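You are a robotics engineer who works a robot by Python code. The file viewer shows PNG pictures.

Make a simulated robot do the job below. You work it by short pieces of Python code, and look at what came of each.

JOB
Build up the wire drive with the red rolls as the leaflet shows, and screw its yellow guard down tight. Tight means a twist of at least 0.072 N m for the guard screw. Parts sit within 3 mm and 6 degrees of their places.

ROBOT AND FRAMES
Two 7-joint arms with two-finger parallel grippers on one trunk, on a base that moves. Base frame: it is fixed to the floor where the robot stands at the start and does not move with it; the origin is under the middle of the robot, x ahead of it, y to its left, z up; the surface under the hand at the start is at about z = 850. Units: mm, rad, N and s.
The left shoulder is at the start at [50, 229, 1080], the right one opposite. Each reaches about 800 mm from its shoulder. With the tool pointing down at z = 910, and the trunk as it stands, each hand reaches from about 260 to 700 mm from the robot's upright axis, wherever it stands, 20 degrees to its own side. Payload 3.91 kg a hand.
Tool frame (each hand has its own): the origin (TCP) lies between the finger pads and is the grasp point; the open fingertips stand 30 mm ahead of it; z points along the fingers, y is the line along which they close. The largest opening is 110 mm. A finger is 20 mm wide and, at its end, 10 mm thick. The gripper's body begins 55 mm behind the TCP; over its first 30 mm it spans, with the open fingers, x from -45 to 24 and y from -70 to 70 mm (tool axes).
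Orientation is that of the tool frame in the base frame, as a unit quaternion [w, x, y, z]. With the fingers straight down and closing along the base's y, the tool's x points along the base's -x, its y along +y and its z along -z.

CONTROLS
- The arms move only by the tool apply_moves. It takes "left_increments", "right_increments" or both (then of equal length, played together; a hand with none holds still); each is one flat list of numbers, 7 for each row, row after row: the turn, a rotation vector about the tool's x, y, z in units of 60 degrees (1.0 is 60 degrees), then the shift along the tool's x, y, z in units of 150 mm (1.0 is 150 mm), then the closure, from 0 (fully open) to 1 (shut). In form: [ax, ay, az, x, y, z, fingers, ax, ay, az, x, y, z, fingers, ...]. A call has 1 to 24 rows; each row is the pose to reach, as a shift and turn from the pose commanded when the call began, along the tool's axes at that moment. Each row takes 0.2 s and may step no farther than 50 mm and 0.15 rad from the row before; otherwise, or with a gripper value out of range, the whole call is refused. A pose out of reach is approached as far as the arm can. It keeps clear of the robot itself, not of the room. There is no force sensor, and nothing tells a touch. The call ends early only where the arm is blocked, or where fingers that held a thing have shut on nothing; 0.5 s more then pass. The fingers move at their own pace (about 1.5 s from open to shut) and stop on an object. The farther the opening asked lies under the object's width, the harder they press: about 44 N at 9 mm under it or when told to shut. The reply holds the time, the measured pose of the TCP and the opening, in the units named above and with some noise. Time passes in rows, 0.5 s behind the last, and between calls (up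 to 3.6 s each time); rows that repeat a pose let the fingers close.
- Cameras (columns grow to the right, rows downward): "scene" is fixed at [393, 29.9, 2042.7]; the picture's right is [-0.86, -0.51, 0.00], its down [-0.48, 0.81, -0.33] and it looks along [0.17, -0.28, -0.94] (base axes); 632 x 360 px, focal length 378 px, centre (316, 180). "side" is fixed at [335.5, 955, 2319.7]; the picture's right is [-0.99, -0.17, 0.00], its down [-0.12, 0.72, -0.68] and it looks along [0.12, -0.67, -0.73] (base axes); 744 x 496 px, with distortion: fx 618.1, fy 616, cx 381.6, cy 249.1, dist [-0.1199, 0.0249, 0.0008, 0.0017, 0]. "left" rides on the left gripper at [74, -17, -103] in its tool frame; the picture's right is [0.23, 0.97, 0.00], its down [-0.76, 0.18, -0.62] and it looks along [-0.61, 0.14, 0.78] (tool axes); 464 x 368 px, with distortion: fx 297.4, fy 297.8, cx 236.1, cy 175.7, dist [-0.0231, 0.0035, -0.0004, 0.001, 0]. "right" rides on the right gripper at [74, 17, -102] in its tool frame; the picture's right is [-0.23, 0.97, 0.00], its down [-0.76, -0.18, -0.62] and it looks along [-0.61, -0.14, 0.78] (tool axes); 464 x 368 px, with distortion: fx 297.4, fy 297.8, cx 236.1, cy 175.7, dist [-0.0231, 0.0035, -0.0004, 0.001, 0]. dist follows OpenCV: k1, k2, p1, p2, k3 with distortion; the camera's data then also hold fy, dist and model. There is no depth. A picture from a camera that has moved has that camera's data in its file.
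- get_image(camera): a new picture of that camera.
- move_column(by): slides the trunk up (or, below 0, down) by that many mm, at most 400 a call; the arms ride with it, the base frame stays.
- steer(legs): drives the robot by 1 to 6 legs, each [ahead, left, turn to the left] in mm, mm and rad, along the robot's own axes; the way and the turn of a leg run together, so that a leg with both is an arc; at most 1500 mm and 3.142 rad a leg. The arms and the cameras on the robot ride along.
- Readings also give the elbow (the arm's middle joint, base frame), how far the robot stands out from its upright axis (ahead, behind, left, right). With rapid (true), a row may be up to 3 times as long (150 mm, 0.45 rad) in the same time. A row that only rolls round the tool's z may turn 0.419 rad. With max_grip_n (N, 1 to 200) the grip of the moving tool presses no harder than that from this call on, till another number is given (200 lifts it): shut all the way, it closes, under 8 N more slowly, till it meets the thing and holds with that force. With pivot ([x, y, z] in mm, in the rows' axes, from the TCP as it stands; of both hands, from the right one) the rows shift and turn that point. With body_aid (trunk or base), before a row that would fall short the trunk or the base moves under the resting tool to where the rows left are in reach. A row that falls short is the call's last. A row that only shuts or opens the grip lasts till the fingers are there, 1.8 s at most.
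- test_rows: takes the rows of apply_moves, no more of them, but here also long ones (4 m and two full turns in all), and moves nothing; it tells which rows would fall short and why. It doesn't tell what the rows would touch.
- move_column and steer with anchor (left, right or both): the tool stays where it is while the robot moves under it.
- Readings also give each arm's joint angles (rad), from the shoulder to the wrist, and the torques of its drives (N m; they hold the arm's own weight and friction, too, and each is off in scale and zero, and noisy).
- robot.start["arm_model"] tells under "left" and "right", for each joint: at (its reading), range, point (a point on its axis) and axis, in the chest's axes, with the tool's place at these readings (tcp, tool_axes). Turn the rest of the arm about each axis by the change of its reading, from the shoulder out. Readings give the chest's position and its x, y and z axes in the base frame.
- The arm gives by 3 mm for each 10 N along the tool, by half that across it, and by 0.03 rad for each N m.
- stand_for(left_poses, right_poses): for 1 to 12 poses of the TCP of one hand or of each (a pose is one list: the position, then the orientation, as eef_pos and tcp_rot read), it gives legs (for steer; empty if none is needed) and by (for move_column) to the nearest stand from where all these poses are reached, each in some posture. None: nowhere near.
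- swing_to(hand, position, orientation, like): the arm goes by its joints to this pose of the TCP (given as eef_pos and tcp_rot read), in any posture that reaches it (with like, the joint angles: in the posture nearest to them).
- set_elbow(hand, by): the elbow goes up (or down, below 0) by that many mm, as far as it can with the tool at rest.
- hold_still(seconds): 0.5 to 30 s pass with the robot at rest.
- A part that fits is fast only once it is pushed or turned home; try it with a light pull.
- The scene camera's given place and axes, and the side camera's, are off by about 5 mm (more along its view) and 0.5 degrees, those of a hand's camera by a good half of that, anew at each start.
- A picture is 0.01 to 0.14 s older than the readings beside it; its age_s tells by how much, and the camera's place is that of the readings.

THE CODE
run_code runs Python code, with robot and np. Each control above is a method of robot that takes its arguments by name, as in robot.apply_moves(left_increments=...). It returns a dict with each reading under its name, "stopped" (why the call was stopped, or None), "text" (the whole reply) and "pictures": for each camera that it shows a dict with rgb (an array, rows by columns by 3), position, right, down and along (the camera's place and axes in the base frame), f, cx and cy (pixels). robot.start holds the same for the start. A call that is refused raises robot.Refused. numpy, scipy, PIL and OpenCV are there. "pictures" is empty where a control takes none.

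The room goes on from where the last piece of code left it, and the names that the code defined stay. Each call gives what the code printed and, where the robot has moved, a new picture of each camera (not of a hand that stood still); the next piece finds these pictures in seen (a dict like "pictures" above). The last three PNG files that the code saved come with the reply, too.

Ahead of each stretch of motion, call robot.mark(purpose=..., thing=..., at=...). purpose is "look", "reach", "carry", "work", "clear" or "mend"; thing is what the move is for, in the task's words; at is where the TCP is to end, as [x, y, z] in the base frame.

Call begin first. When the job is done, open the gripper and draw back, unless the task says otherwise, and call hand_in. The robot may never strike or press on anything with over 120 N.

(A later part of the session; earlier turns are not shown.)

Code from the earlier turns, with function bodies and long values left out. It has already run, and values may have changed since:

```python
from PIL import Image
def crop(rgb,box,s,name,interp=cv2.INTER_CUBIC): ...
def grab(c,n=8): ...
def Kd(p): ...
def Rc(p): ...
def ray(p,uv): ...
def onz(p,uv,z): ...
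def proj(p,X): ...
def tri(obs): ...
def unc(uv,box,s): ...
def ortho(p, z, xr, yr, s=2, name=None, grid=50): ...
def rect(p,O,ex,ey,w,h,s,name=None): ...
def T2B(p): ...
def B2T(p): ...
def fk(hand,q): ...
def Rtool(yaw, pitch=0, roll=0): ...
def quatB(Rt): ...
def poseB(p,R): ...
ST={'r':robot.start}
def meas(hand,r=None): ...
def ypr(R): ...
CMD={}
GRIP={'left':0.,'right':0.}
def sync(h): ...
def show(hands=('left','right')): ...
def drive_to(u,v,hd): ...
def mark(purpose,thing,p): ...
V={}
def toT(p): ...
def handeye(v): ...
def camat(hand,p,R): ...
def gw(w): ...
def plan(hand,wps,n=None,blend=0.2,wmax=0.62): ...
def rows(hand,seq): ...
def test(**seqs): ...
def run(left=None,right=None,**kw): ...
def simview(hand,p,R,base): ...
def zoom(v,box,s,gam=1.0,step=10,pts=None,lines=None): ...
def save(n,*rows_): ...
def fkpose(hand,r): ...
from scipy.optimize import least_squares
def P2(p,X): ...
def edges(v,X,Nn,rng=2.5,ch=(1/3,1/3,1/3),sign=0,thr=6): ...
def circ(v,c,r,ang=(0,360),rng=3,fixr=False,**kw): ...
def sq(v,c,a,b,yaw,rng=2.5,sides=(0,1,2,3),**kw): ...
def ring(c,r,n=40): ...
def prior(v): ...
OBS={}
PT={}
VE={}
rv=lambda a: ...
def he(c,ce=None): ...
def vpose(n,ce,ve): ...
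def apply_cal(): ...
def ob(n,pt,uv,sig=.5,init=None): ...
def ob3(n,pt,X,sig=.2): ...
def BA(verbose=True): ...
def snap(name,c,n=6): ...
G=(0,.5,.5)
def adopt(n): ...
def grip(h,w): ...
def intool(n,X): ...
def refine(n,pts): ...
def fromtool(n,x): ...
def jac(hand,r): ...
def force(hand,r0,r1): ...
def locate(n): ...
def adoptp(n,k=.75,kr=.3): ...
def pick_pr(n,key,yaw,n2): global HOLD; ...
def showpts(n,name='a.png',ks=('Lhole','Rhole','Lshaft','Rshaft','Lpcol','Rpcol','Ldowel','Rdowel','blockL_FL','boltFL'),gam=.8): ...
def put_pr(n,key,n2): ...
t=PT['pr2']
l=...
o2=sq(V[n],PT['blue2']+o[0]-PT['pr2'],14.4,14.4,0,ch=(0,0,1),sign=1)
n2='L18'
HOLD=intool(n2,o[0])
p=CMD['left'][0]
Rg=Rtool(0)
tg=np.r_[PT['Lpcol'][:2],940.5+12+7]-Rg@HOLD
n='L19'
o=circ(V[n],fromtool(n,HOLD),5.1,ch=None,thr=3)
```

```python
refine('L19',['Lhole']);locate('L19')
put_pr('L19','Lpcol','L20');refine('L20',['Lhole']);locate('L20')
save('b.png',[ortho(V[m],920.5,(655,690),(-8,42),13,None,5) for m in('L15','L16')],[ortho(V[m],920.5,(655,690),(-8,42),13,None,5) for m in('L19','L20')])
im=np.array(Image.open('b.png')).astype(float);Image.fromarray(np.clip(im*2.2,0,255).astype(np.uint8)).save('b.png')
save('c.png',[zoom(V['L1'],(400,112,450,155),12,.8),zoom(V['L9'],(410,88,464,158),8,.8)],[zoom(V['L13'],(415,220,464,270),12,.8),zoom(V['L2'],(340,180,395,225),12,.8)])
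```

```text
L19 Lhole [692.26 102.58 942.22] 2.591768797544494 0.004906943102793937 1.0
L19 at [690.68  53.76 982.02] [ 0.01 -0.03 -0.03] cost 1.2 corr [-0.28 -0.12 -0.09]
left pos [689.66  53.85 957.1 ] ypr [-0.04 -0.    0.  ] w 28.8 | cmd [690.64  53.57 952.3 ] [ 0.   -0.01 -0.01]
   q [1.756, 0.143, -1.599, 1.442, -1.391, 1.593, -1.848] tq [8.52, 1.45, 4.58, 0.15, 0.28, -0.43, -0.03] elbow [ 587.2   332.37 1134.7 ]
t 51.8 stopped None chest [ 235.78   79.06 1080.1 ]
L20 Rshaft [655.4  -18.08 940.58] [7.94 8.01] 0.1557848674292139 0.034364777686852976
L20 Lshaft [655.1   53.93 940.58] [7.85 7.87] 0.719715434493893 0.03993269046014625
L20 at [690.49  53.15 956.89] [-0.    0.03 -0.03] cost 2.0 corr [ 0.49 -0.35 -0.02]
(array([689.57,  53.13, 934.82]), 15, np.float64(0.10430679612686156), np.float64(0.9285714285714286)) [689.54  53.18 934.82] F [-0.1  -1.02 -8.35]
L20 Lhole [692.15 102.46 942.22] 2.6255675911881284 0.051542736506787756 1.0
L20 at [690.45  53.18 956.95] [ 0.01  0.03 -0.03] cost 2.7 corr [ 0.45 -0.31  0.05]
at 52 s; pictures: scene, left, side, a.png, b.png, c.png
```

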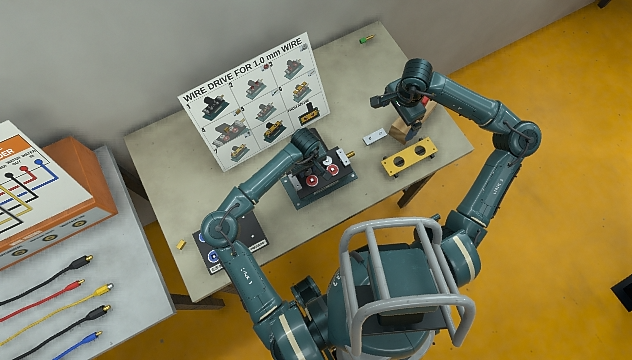

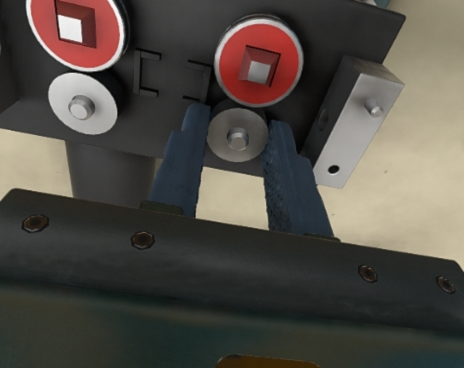

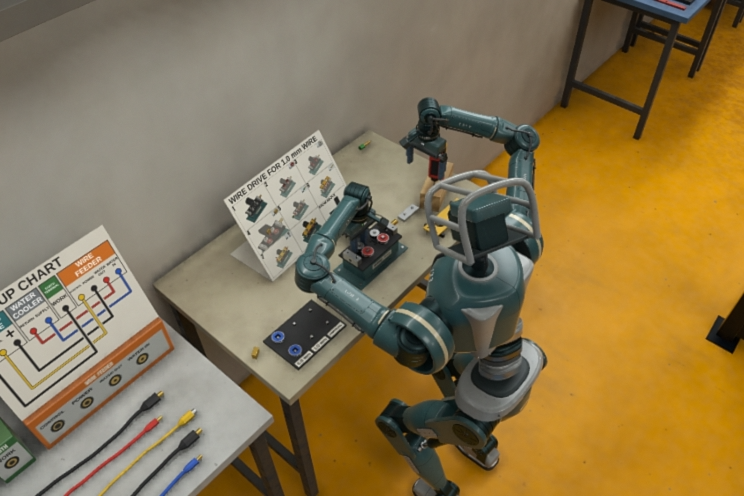

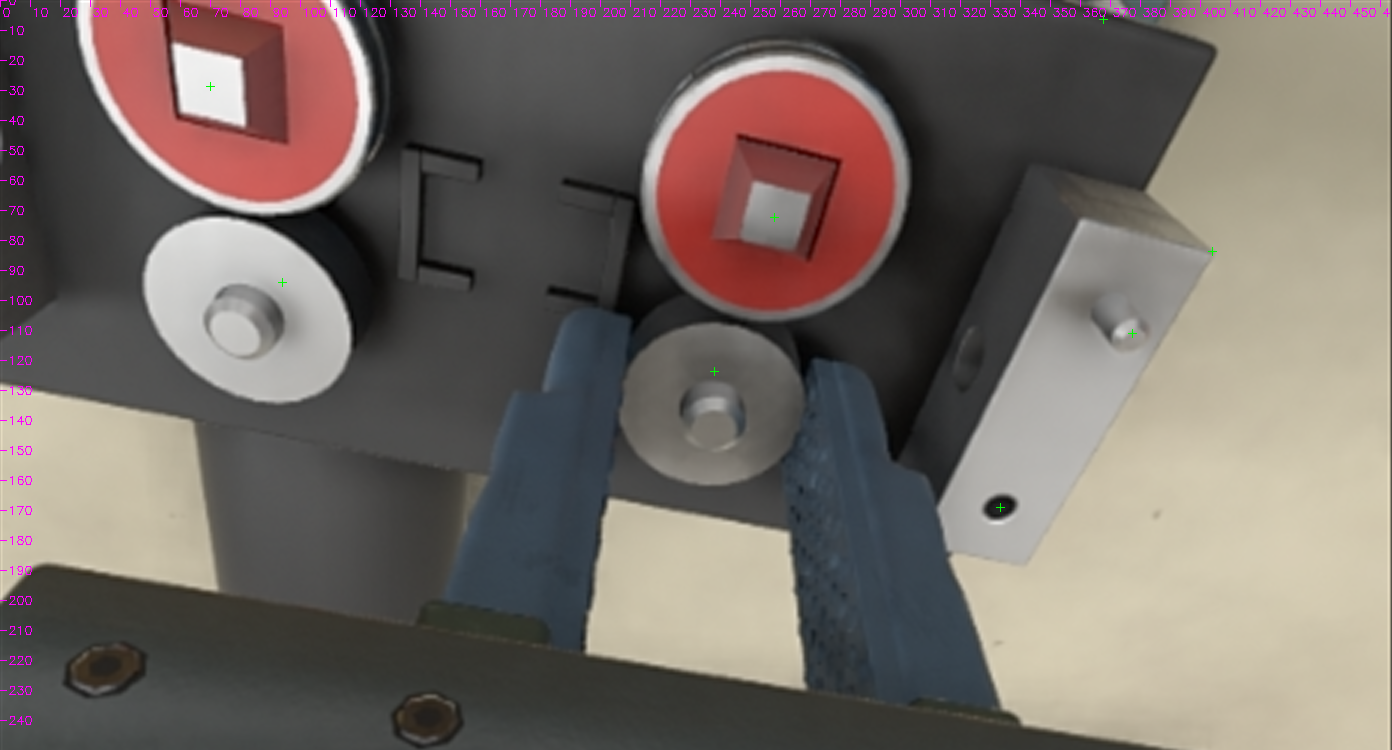

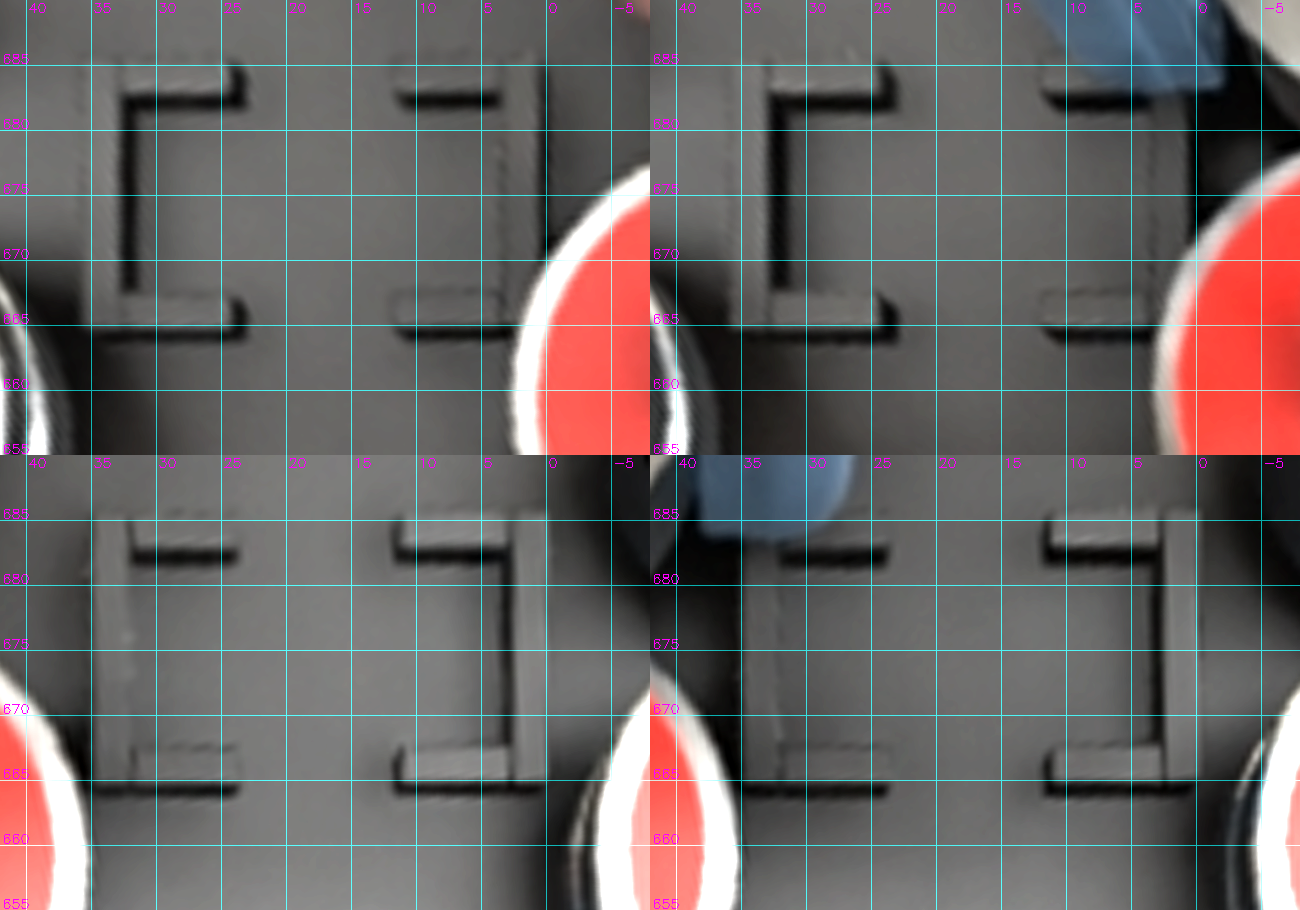

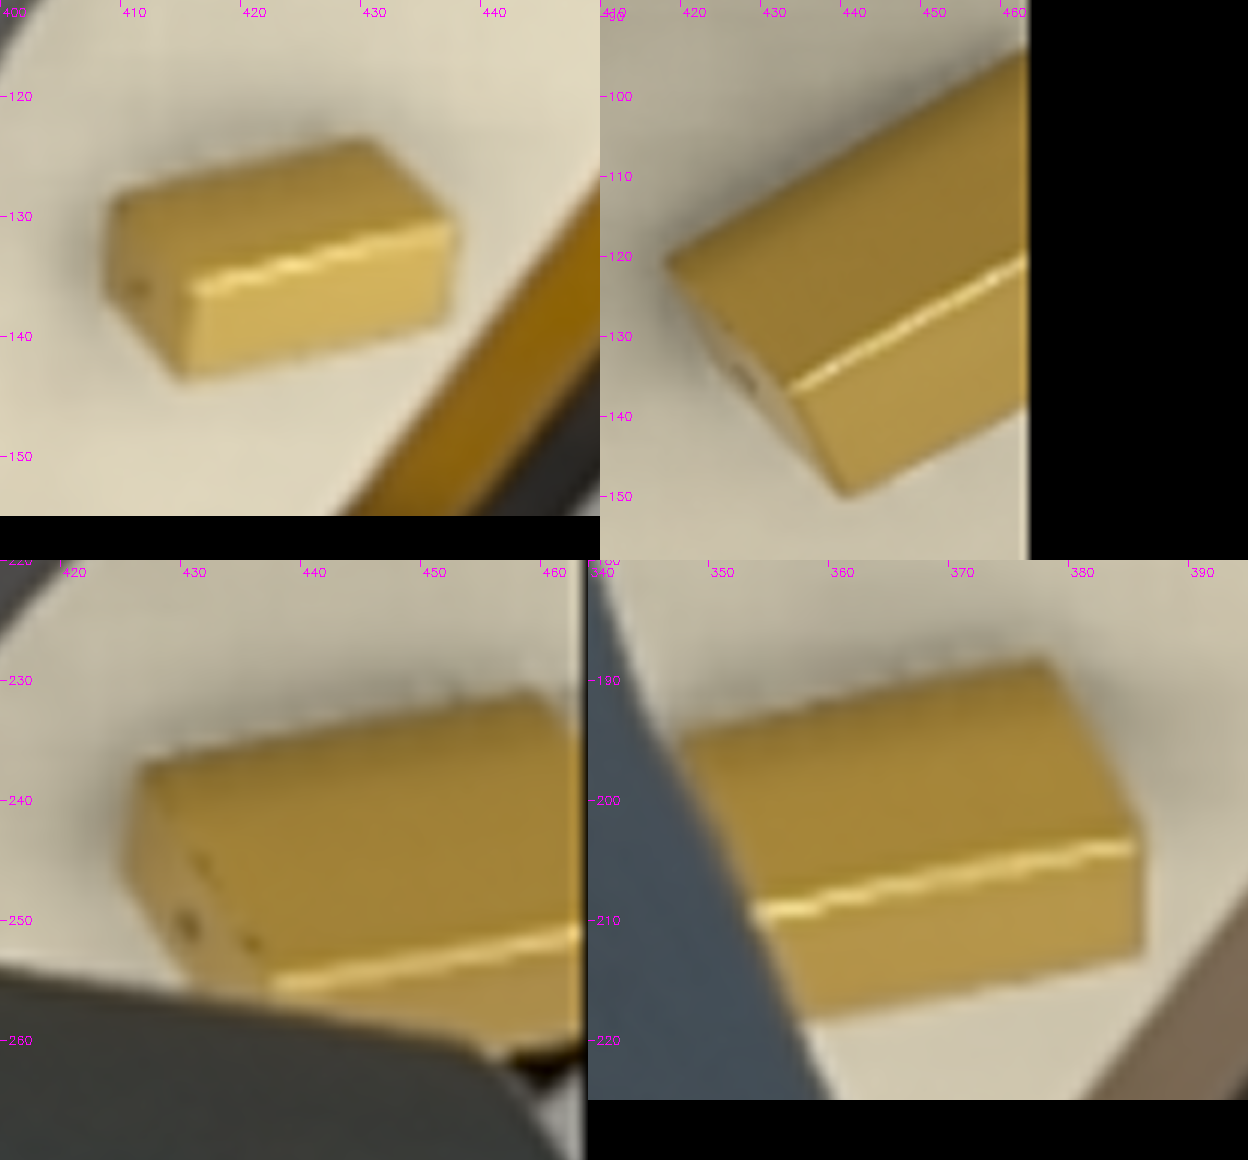

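```python
import time
t0=time.time()
BA(['Lhole','Rhole','Lshaft','Rshaft','Lcol','Lpcol','Rpcol','Ldowel','Rdowel','blockL_FL','plateFL','boardBR','red2']);print(time.time()-t0)
# corner code: (along long axis: -1 near end(-v), +1 far; across: -1 front; top 1/bottom 0)
BO=[('L1',(-1,-1,0),(409.0,128.2)),('L1',(1,-1,0),(430.8,123.2)),('L1',(1,-1,1),(438.2,130.3)),('L1',(1,1,1),(437.2,138.7)),('L1',(-1,1,1),(415,144)),('L1',(-1,1,0),(408.7,136.5)),('L1',(-1,-1,1),(415.6,136.2)),
('L9',(-1,-1,0),(417.9,120.6)),('L9',(-1,-1,1),(433.2,137)),('L9',(-1,1,1),(441,150.5)),('L13',(-1,-1,0),(426.2,237)),('L13',(1,-1,0),(459.5,230.6)),('L13',(-1,-1,1),(437,255.4)),('L13',(-1,1,0),(425,246.5)),('L2',(1,-1,0),(378.3,188)),('L2',(1,-1,1),(386.5,203.5)),('L2',(1,1,1),(386.5,213))]
def boxpt(x,c):
    a=np.radians(x[3]);e=np.array([np.cos(a),np.sin(a),0]);m=np.array([np.sin(a),-np.cos(a),0])
    return x[:3]+e*c[0]*x[4]/2+m*c[1]*x[5]/2+np.array([0,0,x[6]*c[2]])
s=least_squares(lambda x:np.concatenate([P2(V[n],boxpt(x,c))[0]-uv for n,c,uv in BO]),[688,500,850,120,28,14,22]);BR=s.x;print(BR,np.abs(s.fun).max())
X,e=tri([(V['L1'],(411.7,136)),(V['L9'],(428.2,135.3)),(V['L13'],(430.7,250.4))]);print('wire hole',X,e)
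X,e=tri([(V['L11'],(113/3,287/3)),(V['L19'],(72/3,96/3))]);print('right block hole',X,e)
X,e=tri([(V['L7'],(1233/3,591/3)),(V['L5'],(1097/3,387/3)),(V['L15'],(1270/3,375/3)),(V['L16'],(1343/3,449/3)),(V['L20'],(969/3,358/3))]);print('left block hole',X,e)
```

```text
cost 86.4 dof 198 bad {}
left [-0.83 -0.28  0.58 -0.14 -0.06  0.36] [0.37 0.23 0.58 0.07 0.11 0.05]
right [ 1.61 -1.82  0.45  0.08  0.22 -0.17] [0.44 0.46 0.58 0.13 0.14 0.1 ]
scene [-2.27 -0.77 -2.17  0.13 -0.4   0.1 ] [5.21 5.21 6.88 0.26 0.25 0.38]
side [0. 0. 0. 0. 0. 0.] [6.  6.  8.  0.5 0.5 0.5]
finger [ 9.59 29.97  0.38]
Lcol [655.72  53.62 921.72] [0.34 0.2  0.67]
Ldowel [656.22 102.64 950.53] [0.43 0.35 0.79]
Lhole [692.18 102.69 942.14] [0.36 0.24 0.64]
Lpcol [689.79  53.74 921.69] [0.38 0.22 0.68]
Lshaft [655.58  53.69 940.44] [0.33 0.2  0.65]
Rdowel [693.23 -67.02 950.52] [0.64 0.42 0.8 ]
Rhole [657.14 -67.39 942.16] [0.37 0.24 0.65]
Rpcol [690.22 -18.2  921.71] [0.42 0.22 0.68]
Rshaft [656.01 -18.31 940.44] [0.35 0.19 0.66]
blockL_FL [645.5  112.   942.13] [0.36 0.29 0.65]
boardBR [702.53 258.41 855.71] [0.7  0.51 1.03]
plateFL [625.04 111.92 917.28] [0.37 0.35 0.85]
red2 [653.76 372.79 868.82] [0.43 0.23 0.69]
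1.9515368938446045
[685.83 498.79 848.23 121.32  27.42  12.93  19.32] 0.83787174440738
wire hole [692.56 486.37 858.14] [array([-0.1,  0. ]), array([-0., -0.]), array([ 0.2, -0. ])]
right block hole [674.98 -56.89 928.58] [array([-0.1,  0. ]), array([0.1, 0. ])]
left block hole [674.2   92.92 928.06] [array([0.1, 0. ]), array([-0.3,  0.3]), array([ 0. , -0.2]), array([ 0.1, -0.2]), array([ 0.2, -0.1])]
at 52 s; pictures: none, as the robot has not moved
```

```python
p=CMD['left'][0].copy();p[2]=956.3
t=np.array([686,498.5,887]);Rg=Rtool(121.3)
mark('clear','second pressure roll',p)
run(left=[(p,CMD['left'][1],GRIP['left']),(p,CMD['left'][1],gw(39))])
mark('reach','brass middle guide',t)
l=plan('left',[((p[0],p[1],998),None,None,80),((688,100,1020),Rtool(14),None,180),((686,400,995),Rtool(100),30,230),((t[0],t[1]-3,950),Rg,None,200),((t[0],t[1],922),None,None,90)],wmax=.72)
test(left=l);run(left=l)
n='L21';snap(n,'left')
def boxlines(v,x): return [P2(v,[boxpt(x,c) for c in L]) for L in([(-1,-1,1),(1,-1,1),(1,1,1),(-1,1,1),(-1,-1,1)],[(-1,-1,1),(-1,-1,0),(-1,1,0),(-1,1,1)])]
save('a.png',[zoom(V[n],(190,65,290,165),7,.9,lines=boxlines(V[n],BR)),zoom(V[n],(190,65,290,165),7,.9)])
```

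```text
left pos [689.54  53.66 956.6 ] ypr [-0.04 -0.    0.  ] w 39.0 | cmd [690.64  53.57 956.3 ] [ 0.   -0.01 -0.01]
   q [1.756, 0.145, -1.597, 1.445, -1.391, 1.593, -1.848] tq [12.32, 2.15, 6.69, -0.2, 0.21, -0.1, 0.04] elbow [ 589.26  336.74 1135.7 ]
t 52.5 stopped None chest [ 236.11   78.9  1079.8 ]
left 21 rows: every row is in reach
left pos [685.09 499.12 920.9 ] ypr [121.02   0.08   0.08] w 29.9 | cmd [686.  498.5 922. ] [121.3  -0.    0. ]
   q [1.822, 1.23, -1.789, 1.641, -1.485, 1.588, -0.632] tq [9.02, -1.53, 7.05, 0.36, 0.24, -0.04, 0.04] elbow [ 398.46  594.44 1102.6 ]
t 57.2 stopped None chest [ 234.52   80.4  1079.1 ]
at 57 s; pictures: scene, left, side, a.png
```

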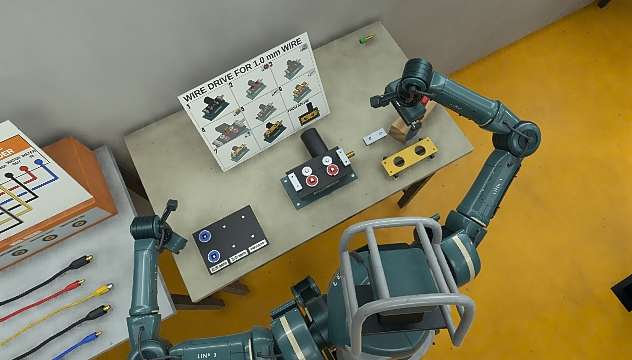

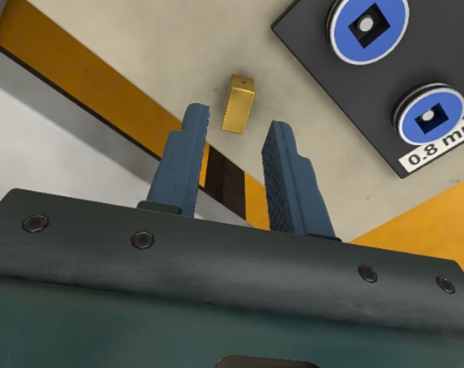

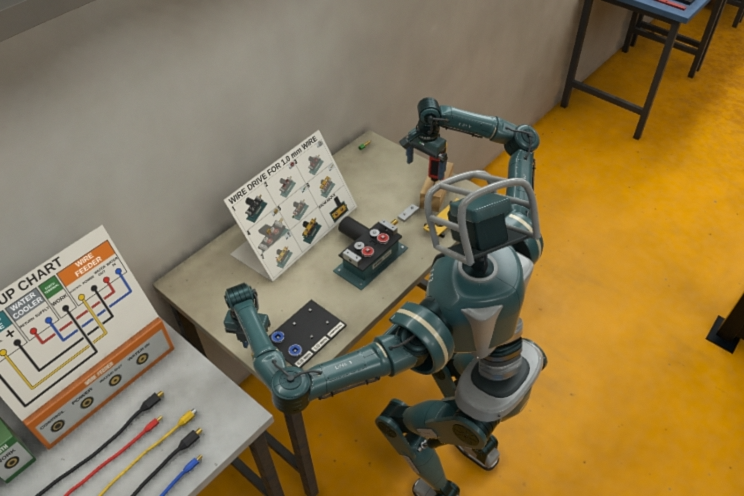

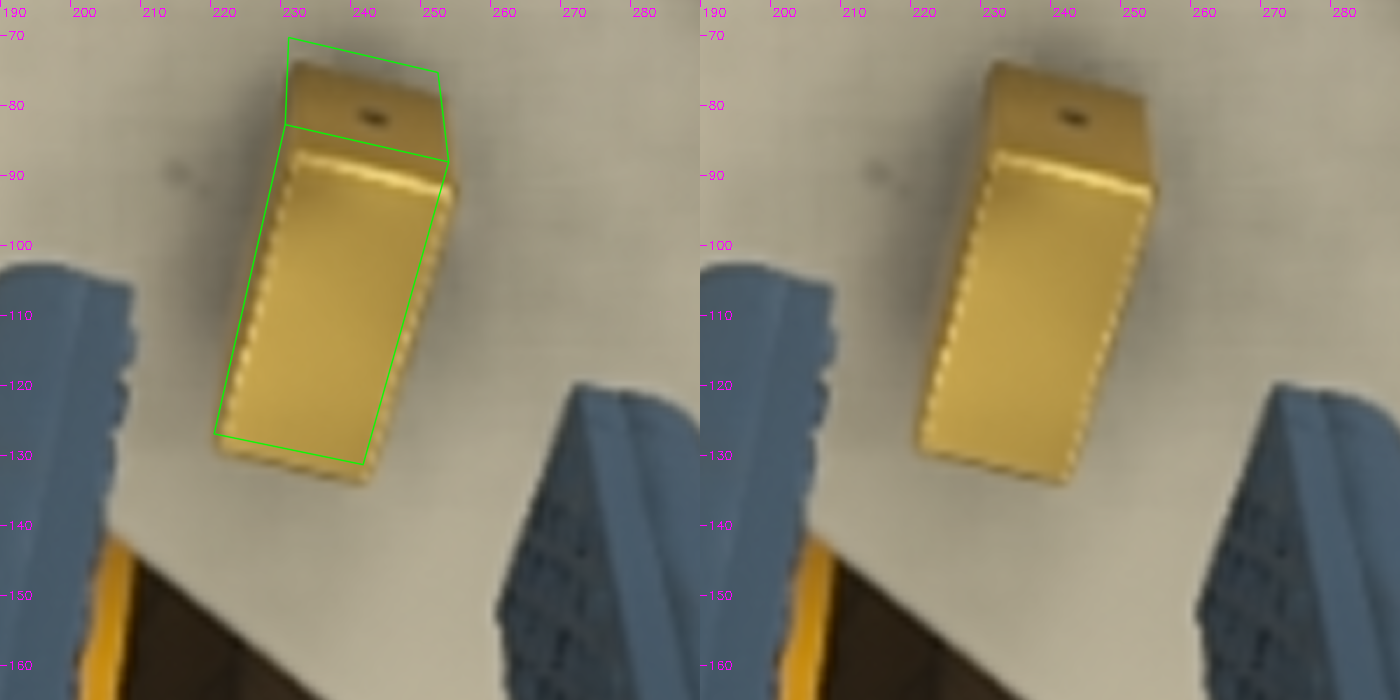

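```python
n='L21'
for k in('blue2','blue1'):
    o=sq(V[n],PT[k]+[-.7,1,0],14.4,14.4,0,ch=(0,0,1),sign=1,rng=4);print(o);ob3(n,k,o[0])
for m,uv in(('L1',(411.7,136)),('L9',(428.2,135.3)),('L13',(430.7,250.4)),('L21',(243.3,81.8))): ob(m,'bhole',uv,.3)
o=sq(V['L13'],PT['blue2'],14.4,14.4,0,ch=(0,0,1),sign=1);ob3('L13','blue2',o[0]);o=sq(V['L13'],PT['blue1'],14.4,14.4,0,ch=(0,0,1),sign=1);ob3('L13','blue1',o[0])
BA(['bhole','blue1','blue2','Lhole','Rhole'])
BO+=[(n,(-1,1,0),(231.7,73.6)),(n,(-1,-1,0),(253.4,78.7)),(n,(-1,1,1),(230.8,86.5)),(n,(-1,-1,1),(255.5,92.2)),(n,(1,1,1),(220.5,130)),(n,(1,-1,1),(243.2,134.7))]
s=least_squares(lambda x:np.concatenate([P2(V[n],boxpt(x,c))[0]-uv for n,c,uv in BO]),BR);BR=s.x;print(BR,np.abs(s.fun).max(),V[n]['T'][0])
adoptp(n);Rg=Rtool(BR[3]);tg=np.r_[BR[:2],886.5]
run(left=plan('left',[(tg+[0,0,20],Rg,None,60),(tg,None,None,55)])+[(tg,Rg,1.)],max_grip_n=25)
n='L22';snap(n,'left')
for k in('blue2','blue1'):
    try:
        o=sq(V[n],PT[k],14.4,14.4,0,ch=(0,0,1),sign=1,rng=4);print(o)
        if abs(o[1]-14.4).max()<.4: ob3(n,k,o[0])
    except Exception as e: print(e)
locate(n)
save('a.png',[zoom(V[n],(190,85,290,185),7,.7,lines=boxlines(V[n],BR)),zoom(V[n],(190,85,290,185),7,.7)])
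```

```text
(array([671.26, 424.07, 868.52]), array([14.44, 14.51]), np.float64(0.19328114176573247), np.float64(0.011690397554221299))
(array([601.98, 423.87, 868.82]), array([14.32, 14.43]), np.float64(-0.11480337324988475), np.float64(0.045891479521074974))
cost 99.1 dof 211 bad {}
left [-0.34 -0.45 -0.19 -0.12 -0.06  0.4 ] [0.33 0.21 0.51 0.06 0.1  0.05]
right [ 1.99 -1.75 -0.16  0.08  0.22 -0.17] [0.42 0.46 0.54 0.14 0.14 0.1 ]
scene [-2.47 -0.79 -1.55  0.12 -0.41  0.09] [5.21 5.21 6.87 0.26 0.25 0.38]
side [0. 0. 0. 0. 0. 0.] [6.  6.  8.  0.5 0.5 0.5]
finger [ 9.65 30.    0.64]
Lhole [691.71 102.67 942.92] [0.32 0.24 0.59]
Rhole [656.72 -67.46 942.92] [0.34 0.24 0.6 ]
bhole [691.97 486.54 858.87] [0.33 0.37 0.62]
blue1 [602.03 422.31 869.29] [0.26 0.25 0.54]
blue2 [671.9  422.55 869.21] [0.29 0.24 0.55]
[684.88 498.56 849.51 121.27  27.39  13.38  19.38] 0.9591785917838251 [685.98 498.18 921.06]
left pos [683.17 499.03 885.5 ] ypr [121.43   0.     0.16] w 13.0 | cmd [684.88 498.56 886.5 ] [121.27  -0.     0.  ]
   q [1.782, 1.234, -1.847, 1.653, -1.506, 1.492, -0.621] tq [8.54, -1.16, 6.9, 0.0, 0.25, -0.05, 0.05] elbow [ 403.44  596.82 1099.5 ]
t 60.3 stopped None chest [ 234.88   80.96 1080.1 ]
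(array([671.41, 423.25, 869.21]), array([14.51, 14.58]), np.float64(0.3126666074285228), np.float64(0.02139884029928618))
(array([601.81, 423.01, 869.29]), array([14.37, 14.4 ]), np.float64(0.29187945414150585), np.float64(0.022234904459048632))
L22 at [684.61 497.96 886.56] [121.46   0.06   0.16] cost 2.7 corr [ 0.63 -0.64  0.3 ]
at 60 s; pictures: scene, left, side, a.png
```

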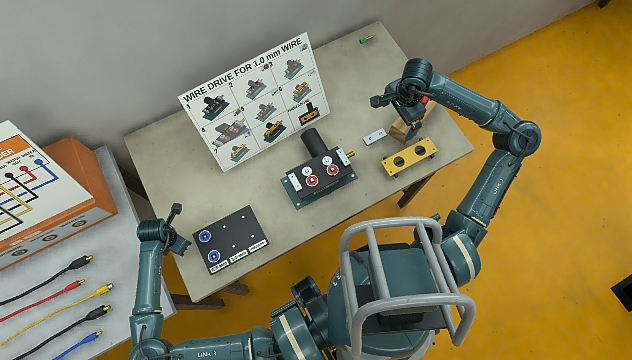

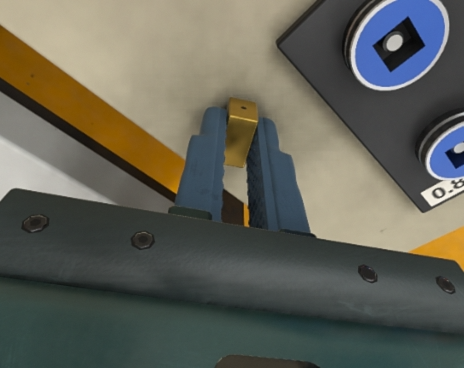

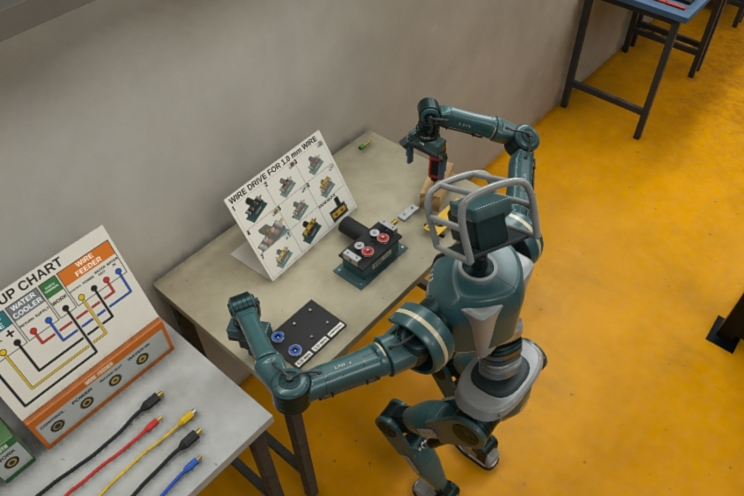

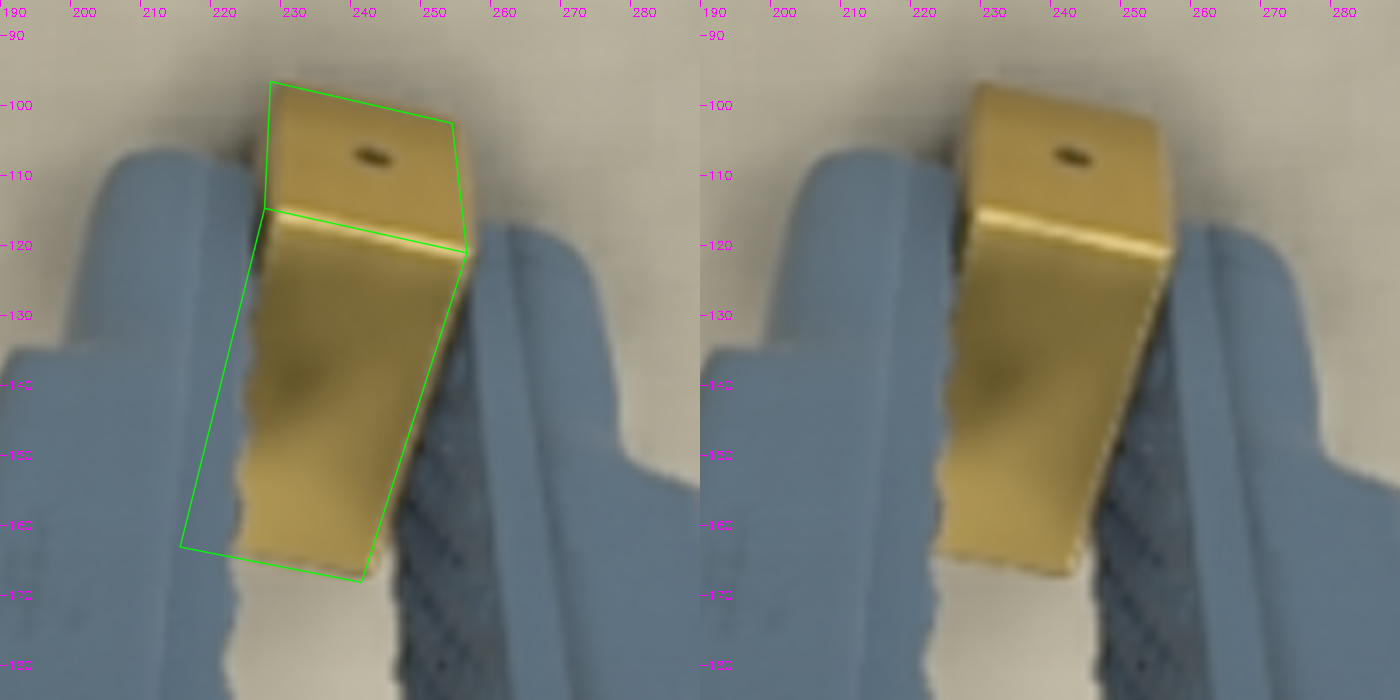

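```python
n='L22'
B2=[((-1,1,0),(229.3,96.5)),((-1,-1,0),(255.5,102.3)),((-1,1,1),(228.2,114.8)),((-1,-1,1),(258,121.3)),((1,-1,1),(243.7,168))]
s=least_squares(lambda x:np.r_[np.concatenate([P2(V[n],boxpt(x,c))[0]-uv for c,uv in B2]),(x[2]-BR[2])*10,(x[3]-121.46)*3],BR);print(s.x,np.abs(s.fun).max())
HOLD=intool(n,s.x[:3]);print(HOLD)
POCK=lambda: np.r_[((PT['Lhole']+PT['Rhole'])/2)[:2],PT['plateFL'][2]]
adoptp(n);p=CMD['left'][0];Rg=Rtool(90.3)
tg=POCK()+[0,0,12]-Rg@HOLD;print(POCK(),tg)
mark('carry','brass middle guide',POCK()-Rg@HOLD)
l=plan('left',[(p+[0,0,35],None,None,80),((684,450,985),Rtool(115),None,170),((677,130,1025),Rg,None,230),((tg[0],tg[1]+2,1015),None,None,180),(tg,None,None,70)])
test(left=l);run(left=l)
n='L23';snap(n,'left')
showpts(n)
```

```text
[684.7  497.95 849.51 121.51  26.94  13.73  19.82] 0.433353703104018
[ 0.1  -0.17 37.06]
[674.22  17.61 918.04] [674.05  17.7  967.1 ]
left 21 rows: every row is in reach
left pos [671.12  18.88 967.3 ] ypr [90.19 -0.06 -0.1 ] w 13.0 | cmd [674.05  17.7  967.1 ] [90.3 -0.   0. ]
   q [1.855, 0.049, -1.677, 1.414, -1.276, 1.525, -0.232] tq [12.03, 2.52, 6.45, -1.15, 0.17, -0.13, 0.02] elbow [ 583.61  307.09 1165.6 ]
t 64.9 stopped None chest [ 235.34   80.19 1079.9 ]
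at 65 s; pictures: scene, left, side, a.png
```

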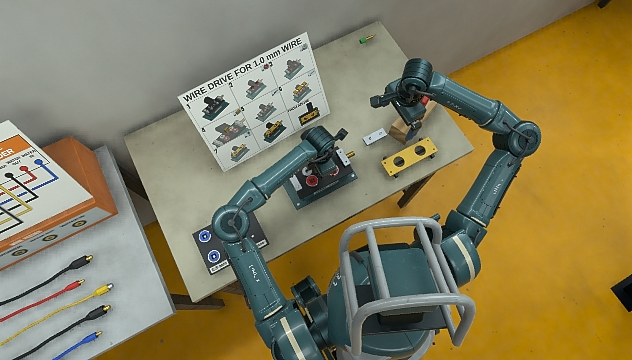

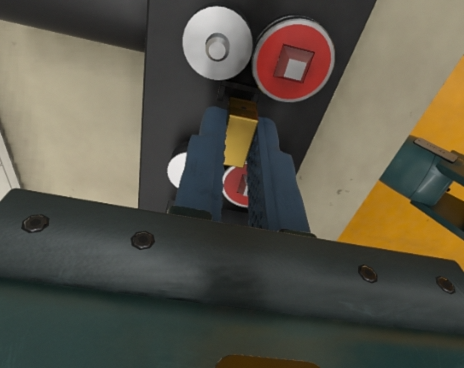

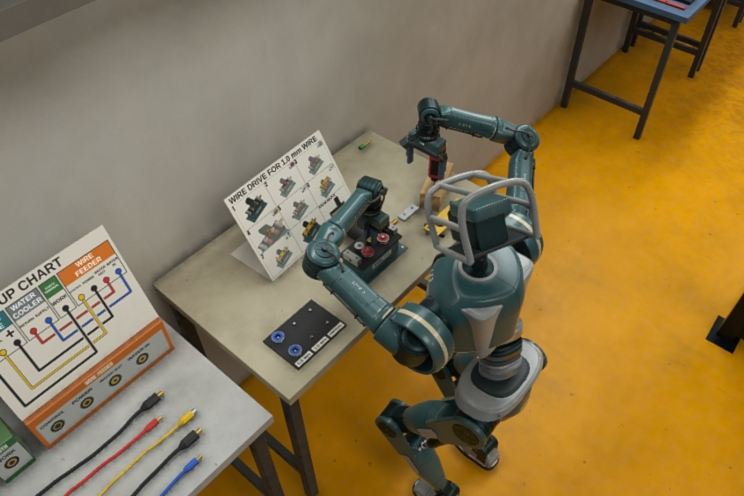

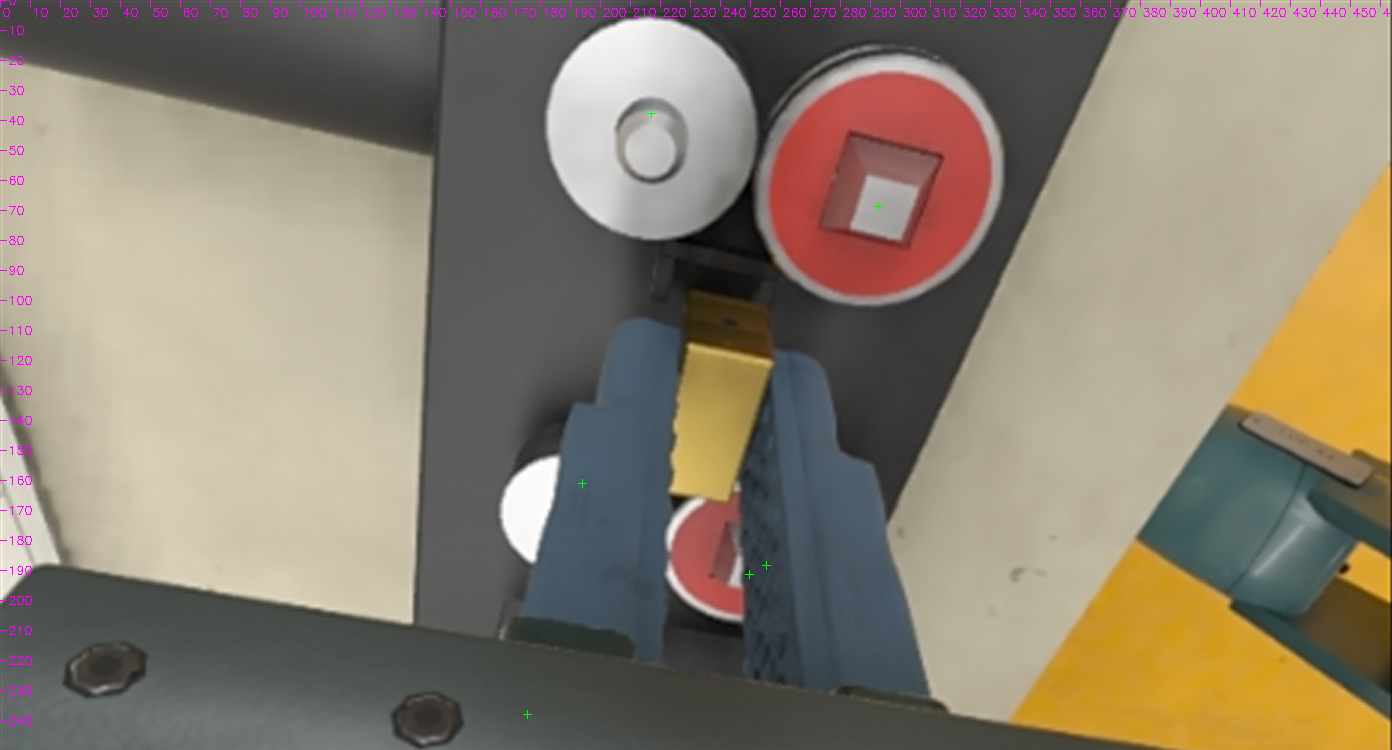

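```python
def rollobs(n,k,ang=(0,360),rng=3,fixr=False,sig=.2,d=(0,0,0)):
    c=PT.get(k,np.r_[PT[{'rR':'Rshaft','rL':'Lshaft','pR':'Rpcol','pL':'Lpcol'}[k]][:2],935.5])+np.array(d)
    o=circ(V[n],c,16.35,ang=ang,ch=G,sign=1,rng=rng,fixr=fixr) if k[0]=='r' else circ(V[n],c,15,ang=ang,sign=-1,rng=rng,fixr=fixr)
    print(n,k,*o);ob3(n,k,o[0],sig)
for m in('L11','L12','L15','L16'): rollobs(m,'rR')
for m in('L15','L16','L19','L20'): rollobs(m,'rL')
for m in('L19','L20'): rollobs(m,'pR',(-150,150))
n='L23';o=sq(V[n],PT['Rshaft']+[-1.2,0,0],8,8,0,sign=-1,rng=3);print(o);ob3(n,'Rshaft',o[0]);locate(n)
rollobs(n,'rR');rollobs(n,'pR',(-150,150));rollobs(n,'rL',(-80,60),fixr=True,sig=.3)
BA(['rR','rL','pR','Lhole','Rhole','Rshaft','plateFL'])
c=fromtool(n,HOLD);print(c,'err',c-POCK(),V[n]['T'][0],ypr(V[n]['T'][1]),VE[n])
def rectl(c,a,b): return [np.array(c)+[i*a/2,j*b/2,0] for i,j in((1,1),(1,-1),(-1,-1),(-1,1),(1,1))]
z=PT['plateFL'][2]+2.5
save('a.png',[zoom(V[n],(200,65,280,145),8,.5,lines=[P2(V[n],rectl(np.r_[POCK()[:2],z],15.2,29.2))]),zoom(V['L19'],(135,20,225,100),8,.5,lines=[P2(V['L19'],rectl(np.r_[POCK()[:2],z],15.2,29.2))])])
```

```text
L11 rR [655.39 -18.68 935.5 ] 16.334645037347478 0.04569899604921979 1.0
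L12 rR [655.32 -18.6  935.5 ] 16.366243064602756 0.04440914890566816 1.0
L15 rR [655.4  -18.83 935.5 ] 16.38202801170109 0.042979659543654236 1.0
L16 rR [655.28 -18.82 935.5 ] 16.37786794801247 0.037330232736115576 1.0
L15 rL [654.62  53.81 935.5 ] 16.396953863388088 0.008721486502041742 1.0
L16 rL [654.55  53.79 935.5 ] 16.37924643022346 0.03920977799303316 1.0
L19 rL [654.66  53.93 935.5 ] 16.359603550248284 0.042277019299501006 1.0
L20 rL [654.62  53.96 935.5 ] 16.360574558415433 0.04196127076248146 1.0
L19 pR [689.71 -18.33 935.5 ] 15.014233151903015 0.049679584572966284 1.0
L20 pR [689.65 -18.34 935.5 ] 14.990709964483726 0.04393564882764167 1.0
(array([654.63, -18.25, 941.18]), array([7.88, 7.89]), np.float64(0.4316077353015482), np.float64(0.0322798085367173))
L23 at [672.18  18.84 966.5 ] [90.15 -0.12 -0.05] cost 2.2 corr [ 0.87 -0.06 -0.23]
L23 rR [655.65 -18.85 935.5 ] 16.296338291781215 0.03771855364165866 1.0
L23 pR [689.87 -18.59 935.5 ] 14.937848026491102 0.03554140281958773 1.0
L23 rL [654.81  53.26 935.5 ] 16.35 0.05165710972521609 0.7916666666666666
cost 106.6 dof 234 bad {}
left [ 0.03 -0.51 -0.53 -0.11 -0.01  0.39] [0.28 0.21 0.46 0.06 0.09 0.05]
right [ 2.18 -1.7  -0.44  0.08  0.23 -0.17] [0.41 0.46 0.51 0.14 0.14 0.1 ]
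scene [-2.58 -0.82 -1.19  0.12 -0.41  0.09] [5.21 5.21 6.86 0.26 0.25 0.38]
side [0. 0. 0. 0. 0. 0.] [6.  6.  8.  0.5 0.5 0.5]
finger [ 9.68 30.02  0.77]
Lhole [691.39 102.56 943.4 ] [0.25 0.23 0.51]
Rhole [656.4  -67.45 943.41] [0.27 0.22 0.52]
Rshaft [655.22 -18.42 941.69] [0.25 0.18 0.52]
pR [689.54 -18.54 935.62] [0.28 0.19 0.54]
plateFL [624.27 111.76 918.49] [0.29 0.34 0.76]
rL [654.38  53.89 935.7 ] [0.23 0.2  0.54]
rR [655.15 -18.81 935.65] [0.25 0.18 0.53]
[672.03  18.8  929.87] err [-1.86  1.24 11.38] [671.83  18.97 966.93] [90.14 -0.11 -0.04] [ 0.52  0.06  0.2   0.01  0.   -0.01]
at 65 s; pictures: a.png
```

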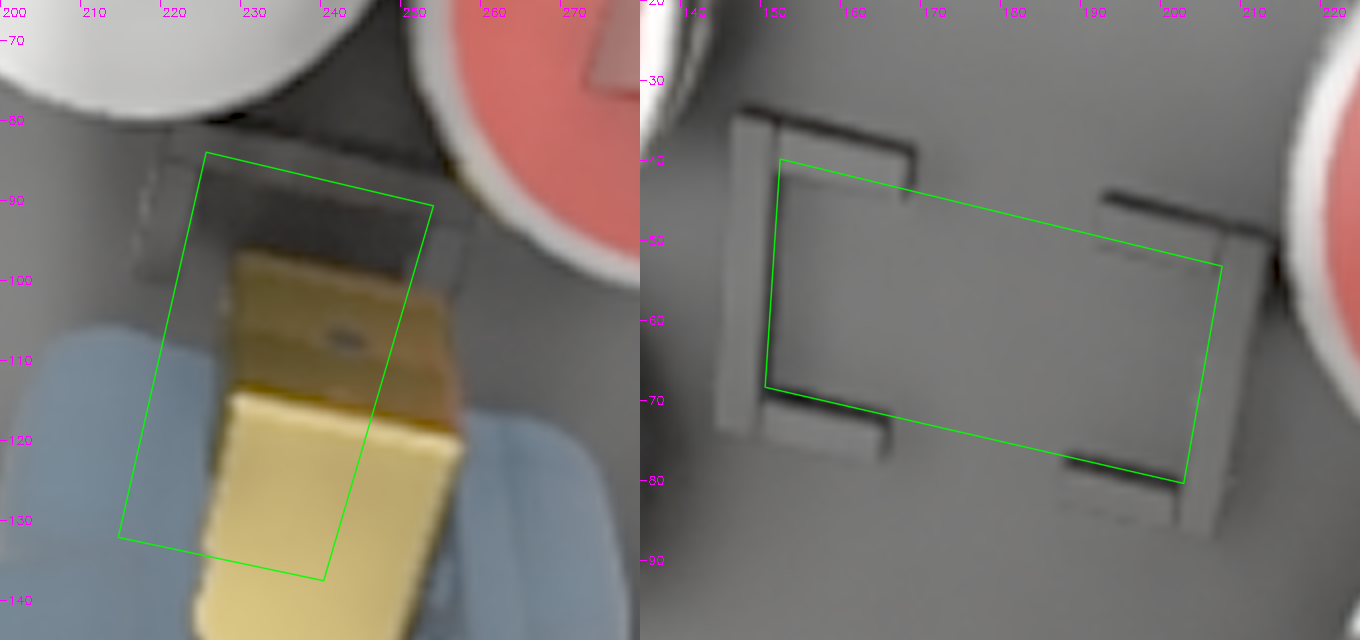

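```python
ZT=lambda: PT['bhole'][2]-9.4
m='L22'
s=least_squares(lambda x:np.r_[np.concatenate([P2(V[m],boxpt(x,c))[0]-uv for c,uv in B2]),(x[2]-ZT())*10,(x[3]-121.46)*3],BR);HOLD=intool(m,s.x[:3]);print(s.x,HOLD)
adoptp('L23',.8);Rg=Rtool(90.3)
tg=POCK()+[0,0,5]-Rg@HOLD
run(left=plan('left',[(tg+[0,0,3],Rg,None,15),(tg,None,None,15)]))
def loc_b(n):
    snap(n,'left');o=sq(V[n],PT['Rshaft'],8,8,0,sign=-1,rng=3);ob3(n,'Rshaft',o[0]);locate(n)
    rollobs(n,'rR');rollobs(n,'pR',(-150,150));locate(n);c=fromtool(n,HOLD);print('err',c-POCK());return c-POCK()
e=loc_b('L24')
save('a.png',zoom(V['L24'],(200,65,280,145),8,.5,lines=[P2(V['L24'],rectl(np.r_[POCK()[:2],z],15.2,29.2))]))
```

```text
[684.53 498.02 849.8  121.51  26.96  13.73  19.78] [ 0.35 -0.22 36.63]
left pos [673.46  17.48 960.2 ] ypr [90.19 -0.21 -0.14] w 13.0 | cmd [673.67  17.9  960.12] [90.3 -0.   0. ]
   q [1.843, 0.044, -1.684, 1.403, -1.285, 1.517, -0.239] tq [11.93, 2.21, 6.57, -1.6, 0.14, -0.12, -0.02] elbow [ 582.72  304.47 1162.4 ]
t 66.0 stopped None chest [ 235.34   80.19 1079.9 ]
L24 at [674.54  17.78 960.49] [90.19 -0.22 -0.08] cost 0.1 corr [-0.02  0.13  0.05]
L24 rR [655.2  -18.87 935.65] 16.380512203134998 0.037983139087231166 1.0
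L24 pR [689.6  -18.54 935.62] 15.01209461549777 0.03661082471619892 1.0
L24 at [674.49  17.82 960.4 ] [90.19 -0.22 -0.08] cost 0.5 corr [-0.07  0.17 -0.04]
err [ 0.88 -0.22  5.29]
at 66 s; pictures: scene, left, side, a.png
```

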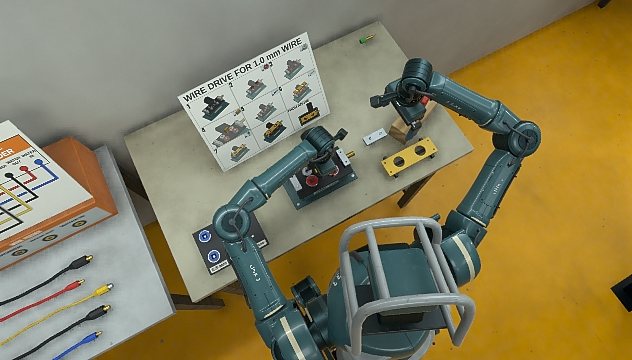

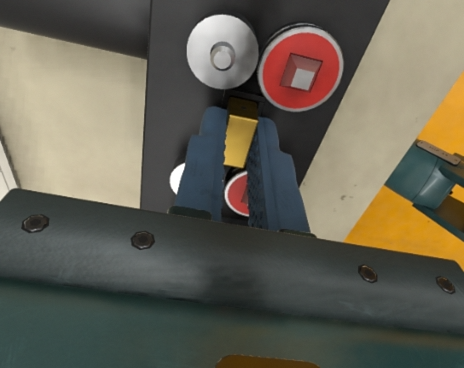

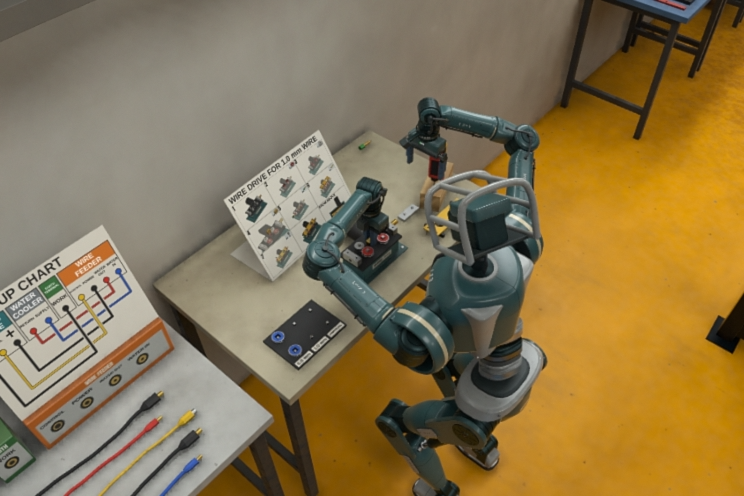

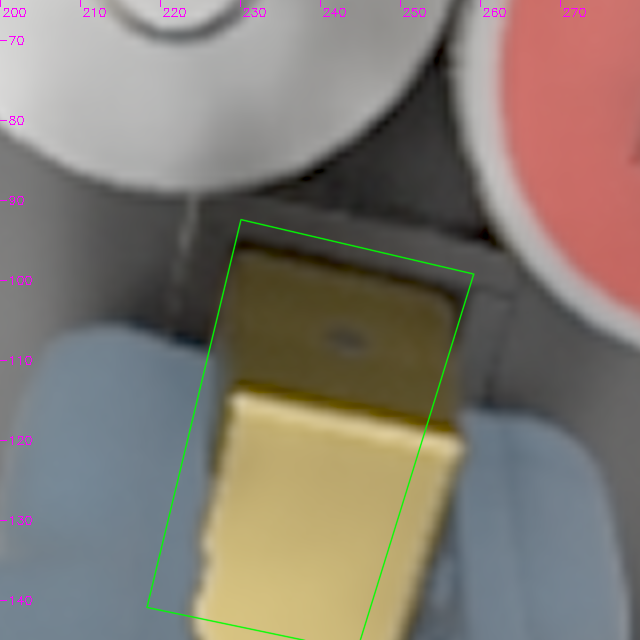

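```python
p=CMD['left'][0]+[-.7,.25,0]
run(left=plan('left',[(p+[0,0,-1],None,None,8),(p+[0,0,-8.3],None,None,15)]))
e=loc_b('L25');print('F',force('left',V['L24']['r'],V['L25']['r']))
save('a.png',zoom(V['L25'],(190,65,290,175),8,.5))
```

```text
left pos [674.01  17.92 957.2 ] ypr [90.03  0.04 -0.16] w 13.0 | cmd [672.97  18.15 951.82] [90.3 -0.   0. ]
   q [1.836, 0.042, -1.689, 1.407, -1.292, 1.51, -0.234] tq [8.61, 1.32, 4.18, -0.61, 0.1, -0.39, 0.0] elbow [ 582.75  304.61 1161.2 ]
t 67.3 stopped None chest [ 234.93   80.3  1080.1 ]
L25 at [674.01  17.23 956.66] [90.04 -0.04 -0.14] cost 1.3 corr [ 0.06 -0.64 -0.21]
L25 rR [655.21 -18.82 935.65] 16.400794650092113 0.037102263166062244 1.0
L25 pR [689.65 -18.62 935.62] 15.051456195074213 0.041401421403754135 1.0
L25 at [673.91  17.32 956.46] [90.05 -0.04 -0.15] cost 2.1 corr [-0.05 -0.55 -0.42]
err [ 0.33 -0.6   1.34]
F [ 0.37 -1.26 -8.8 ]
at 67 s; pictures: scene, left, side, a.png
```

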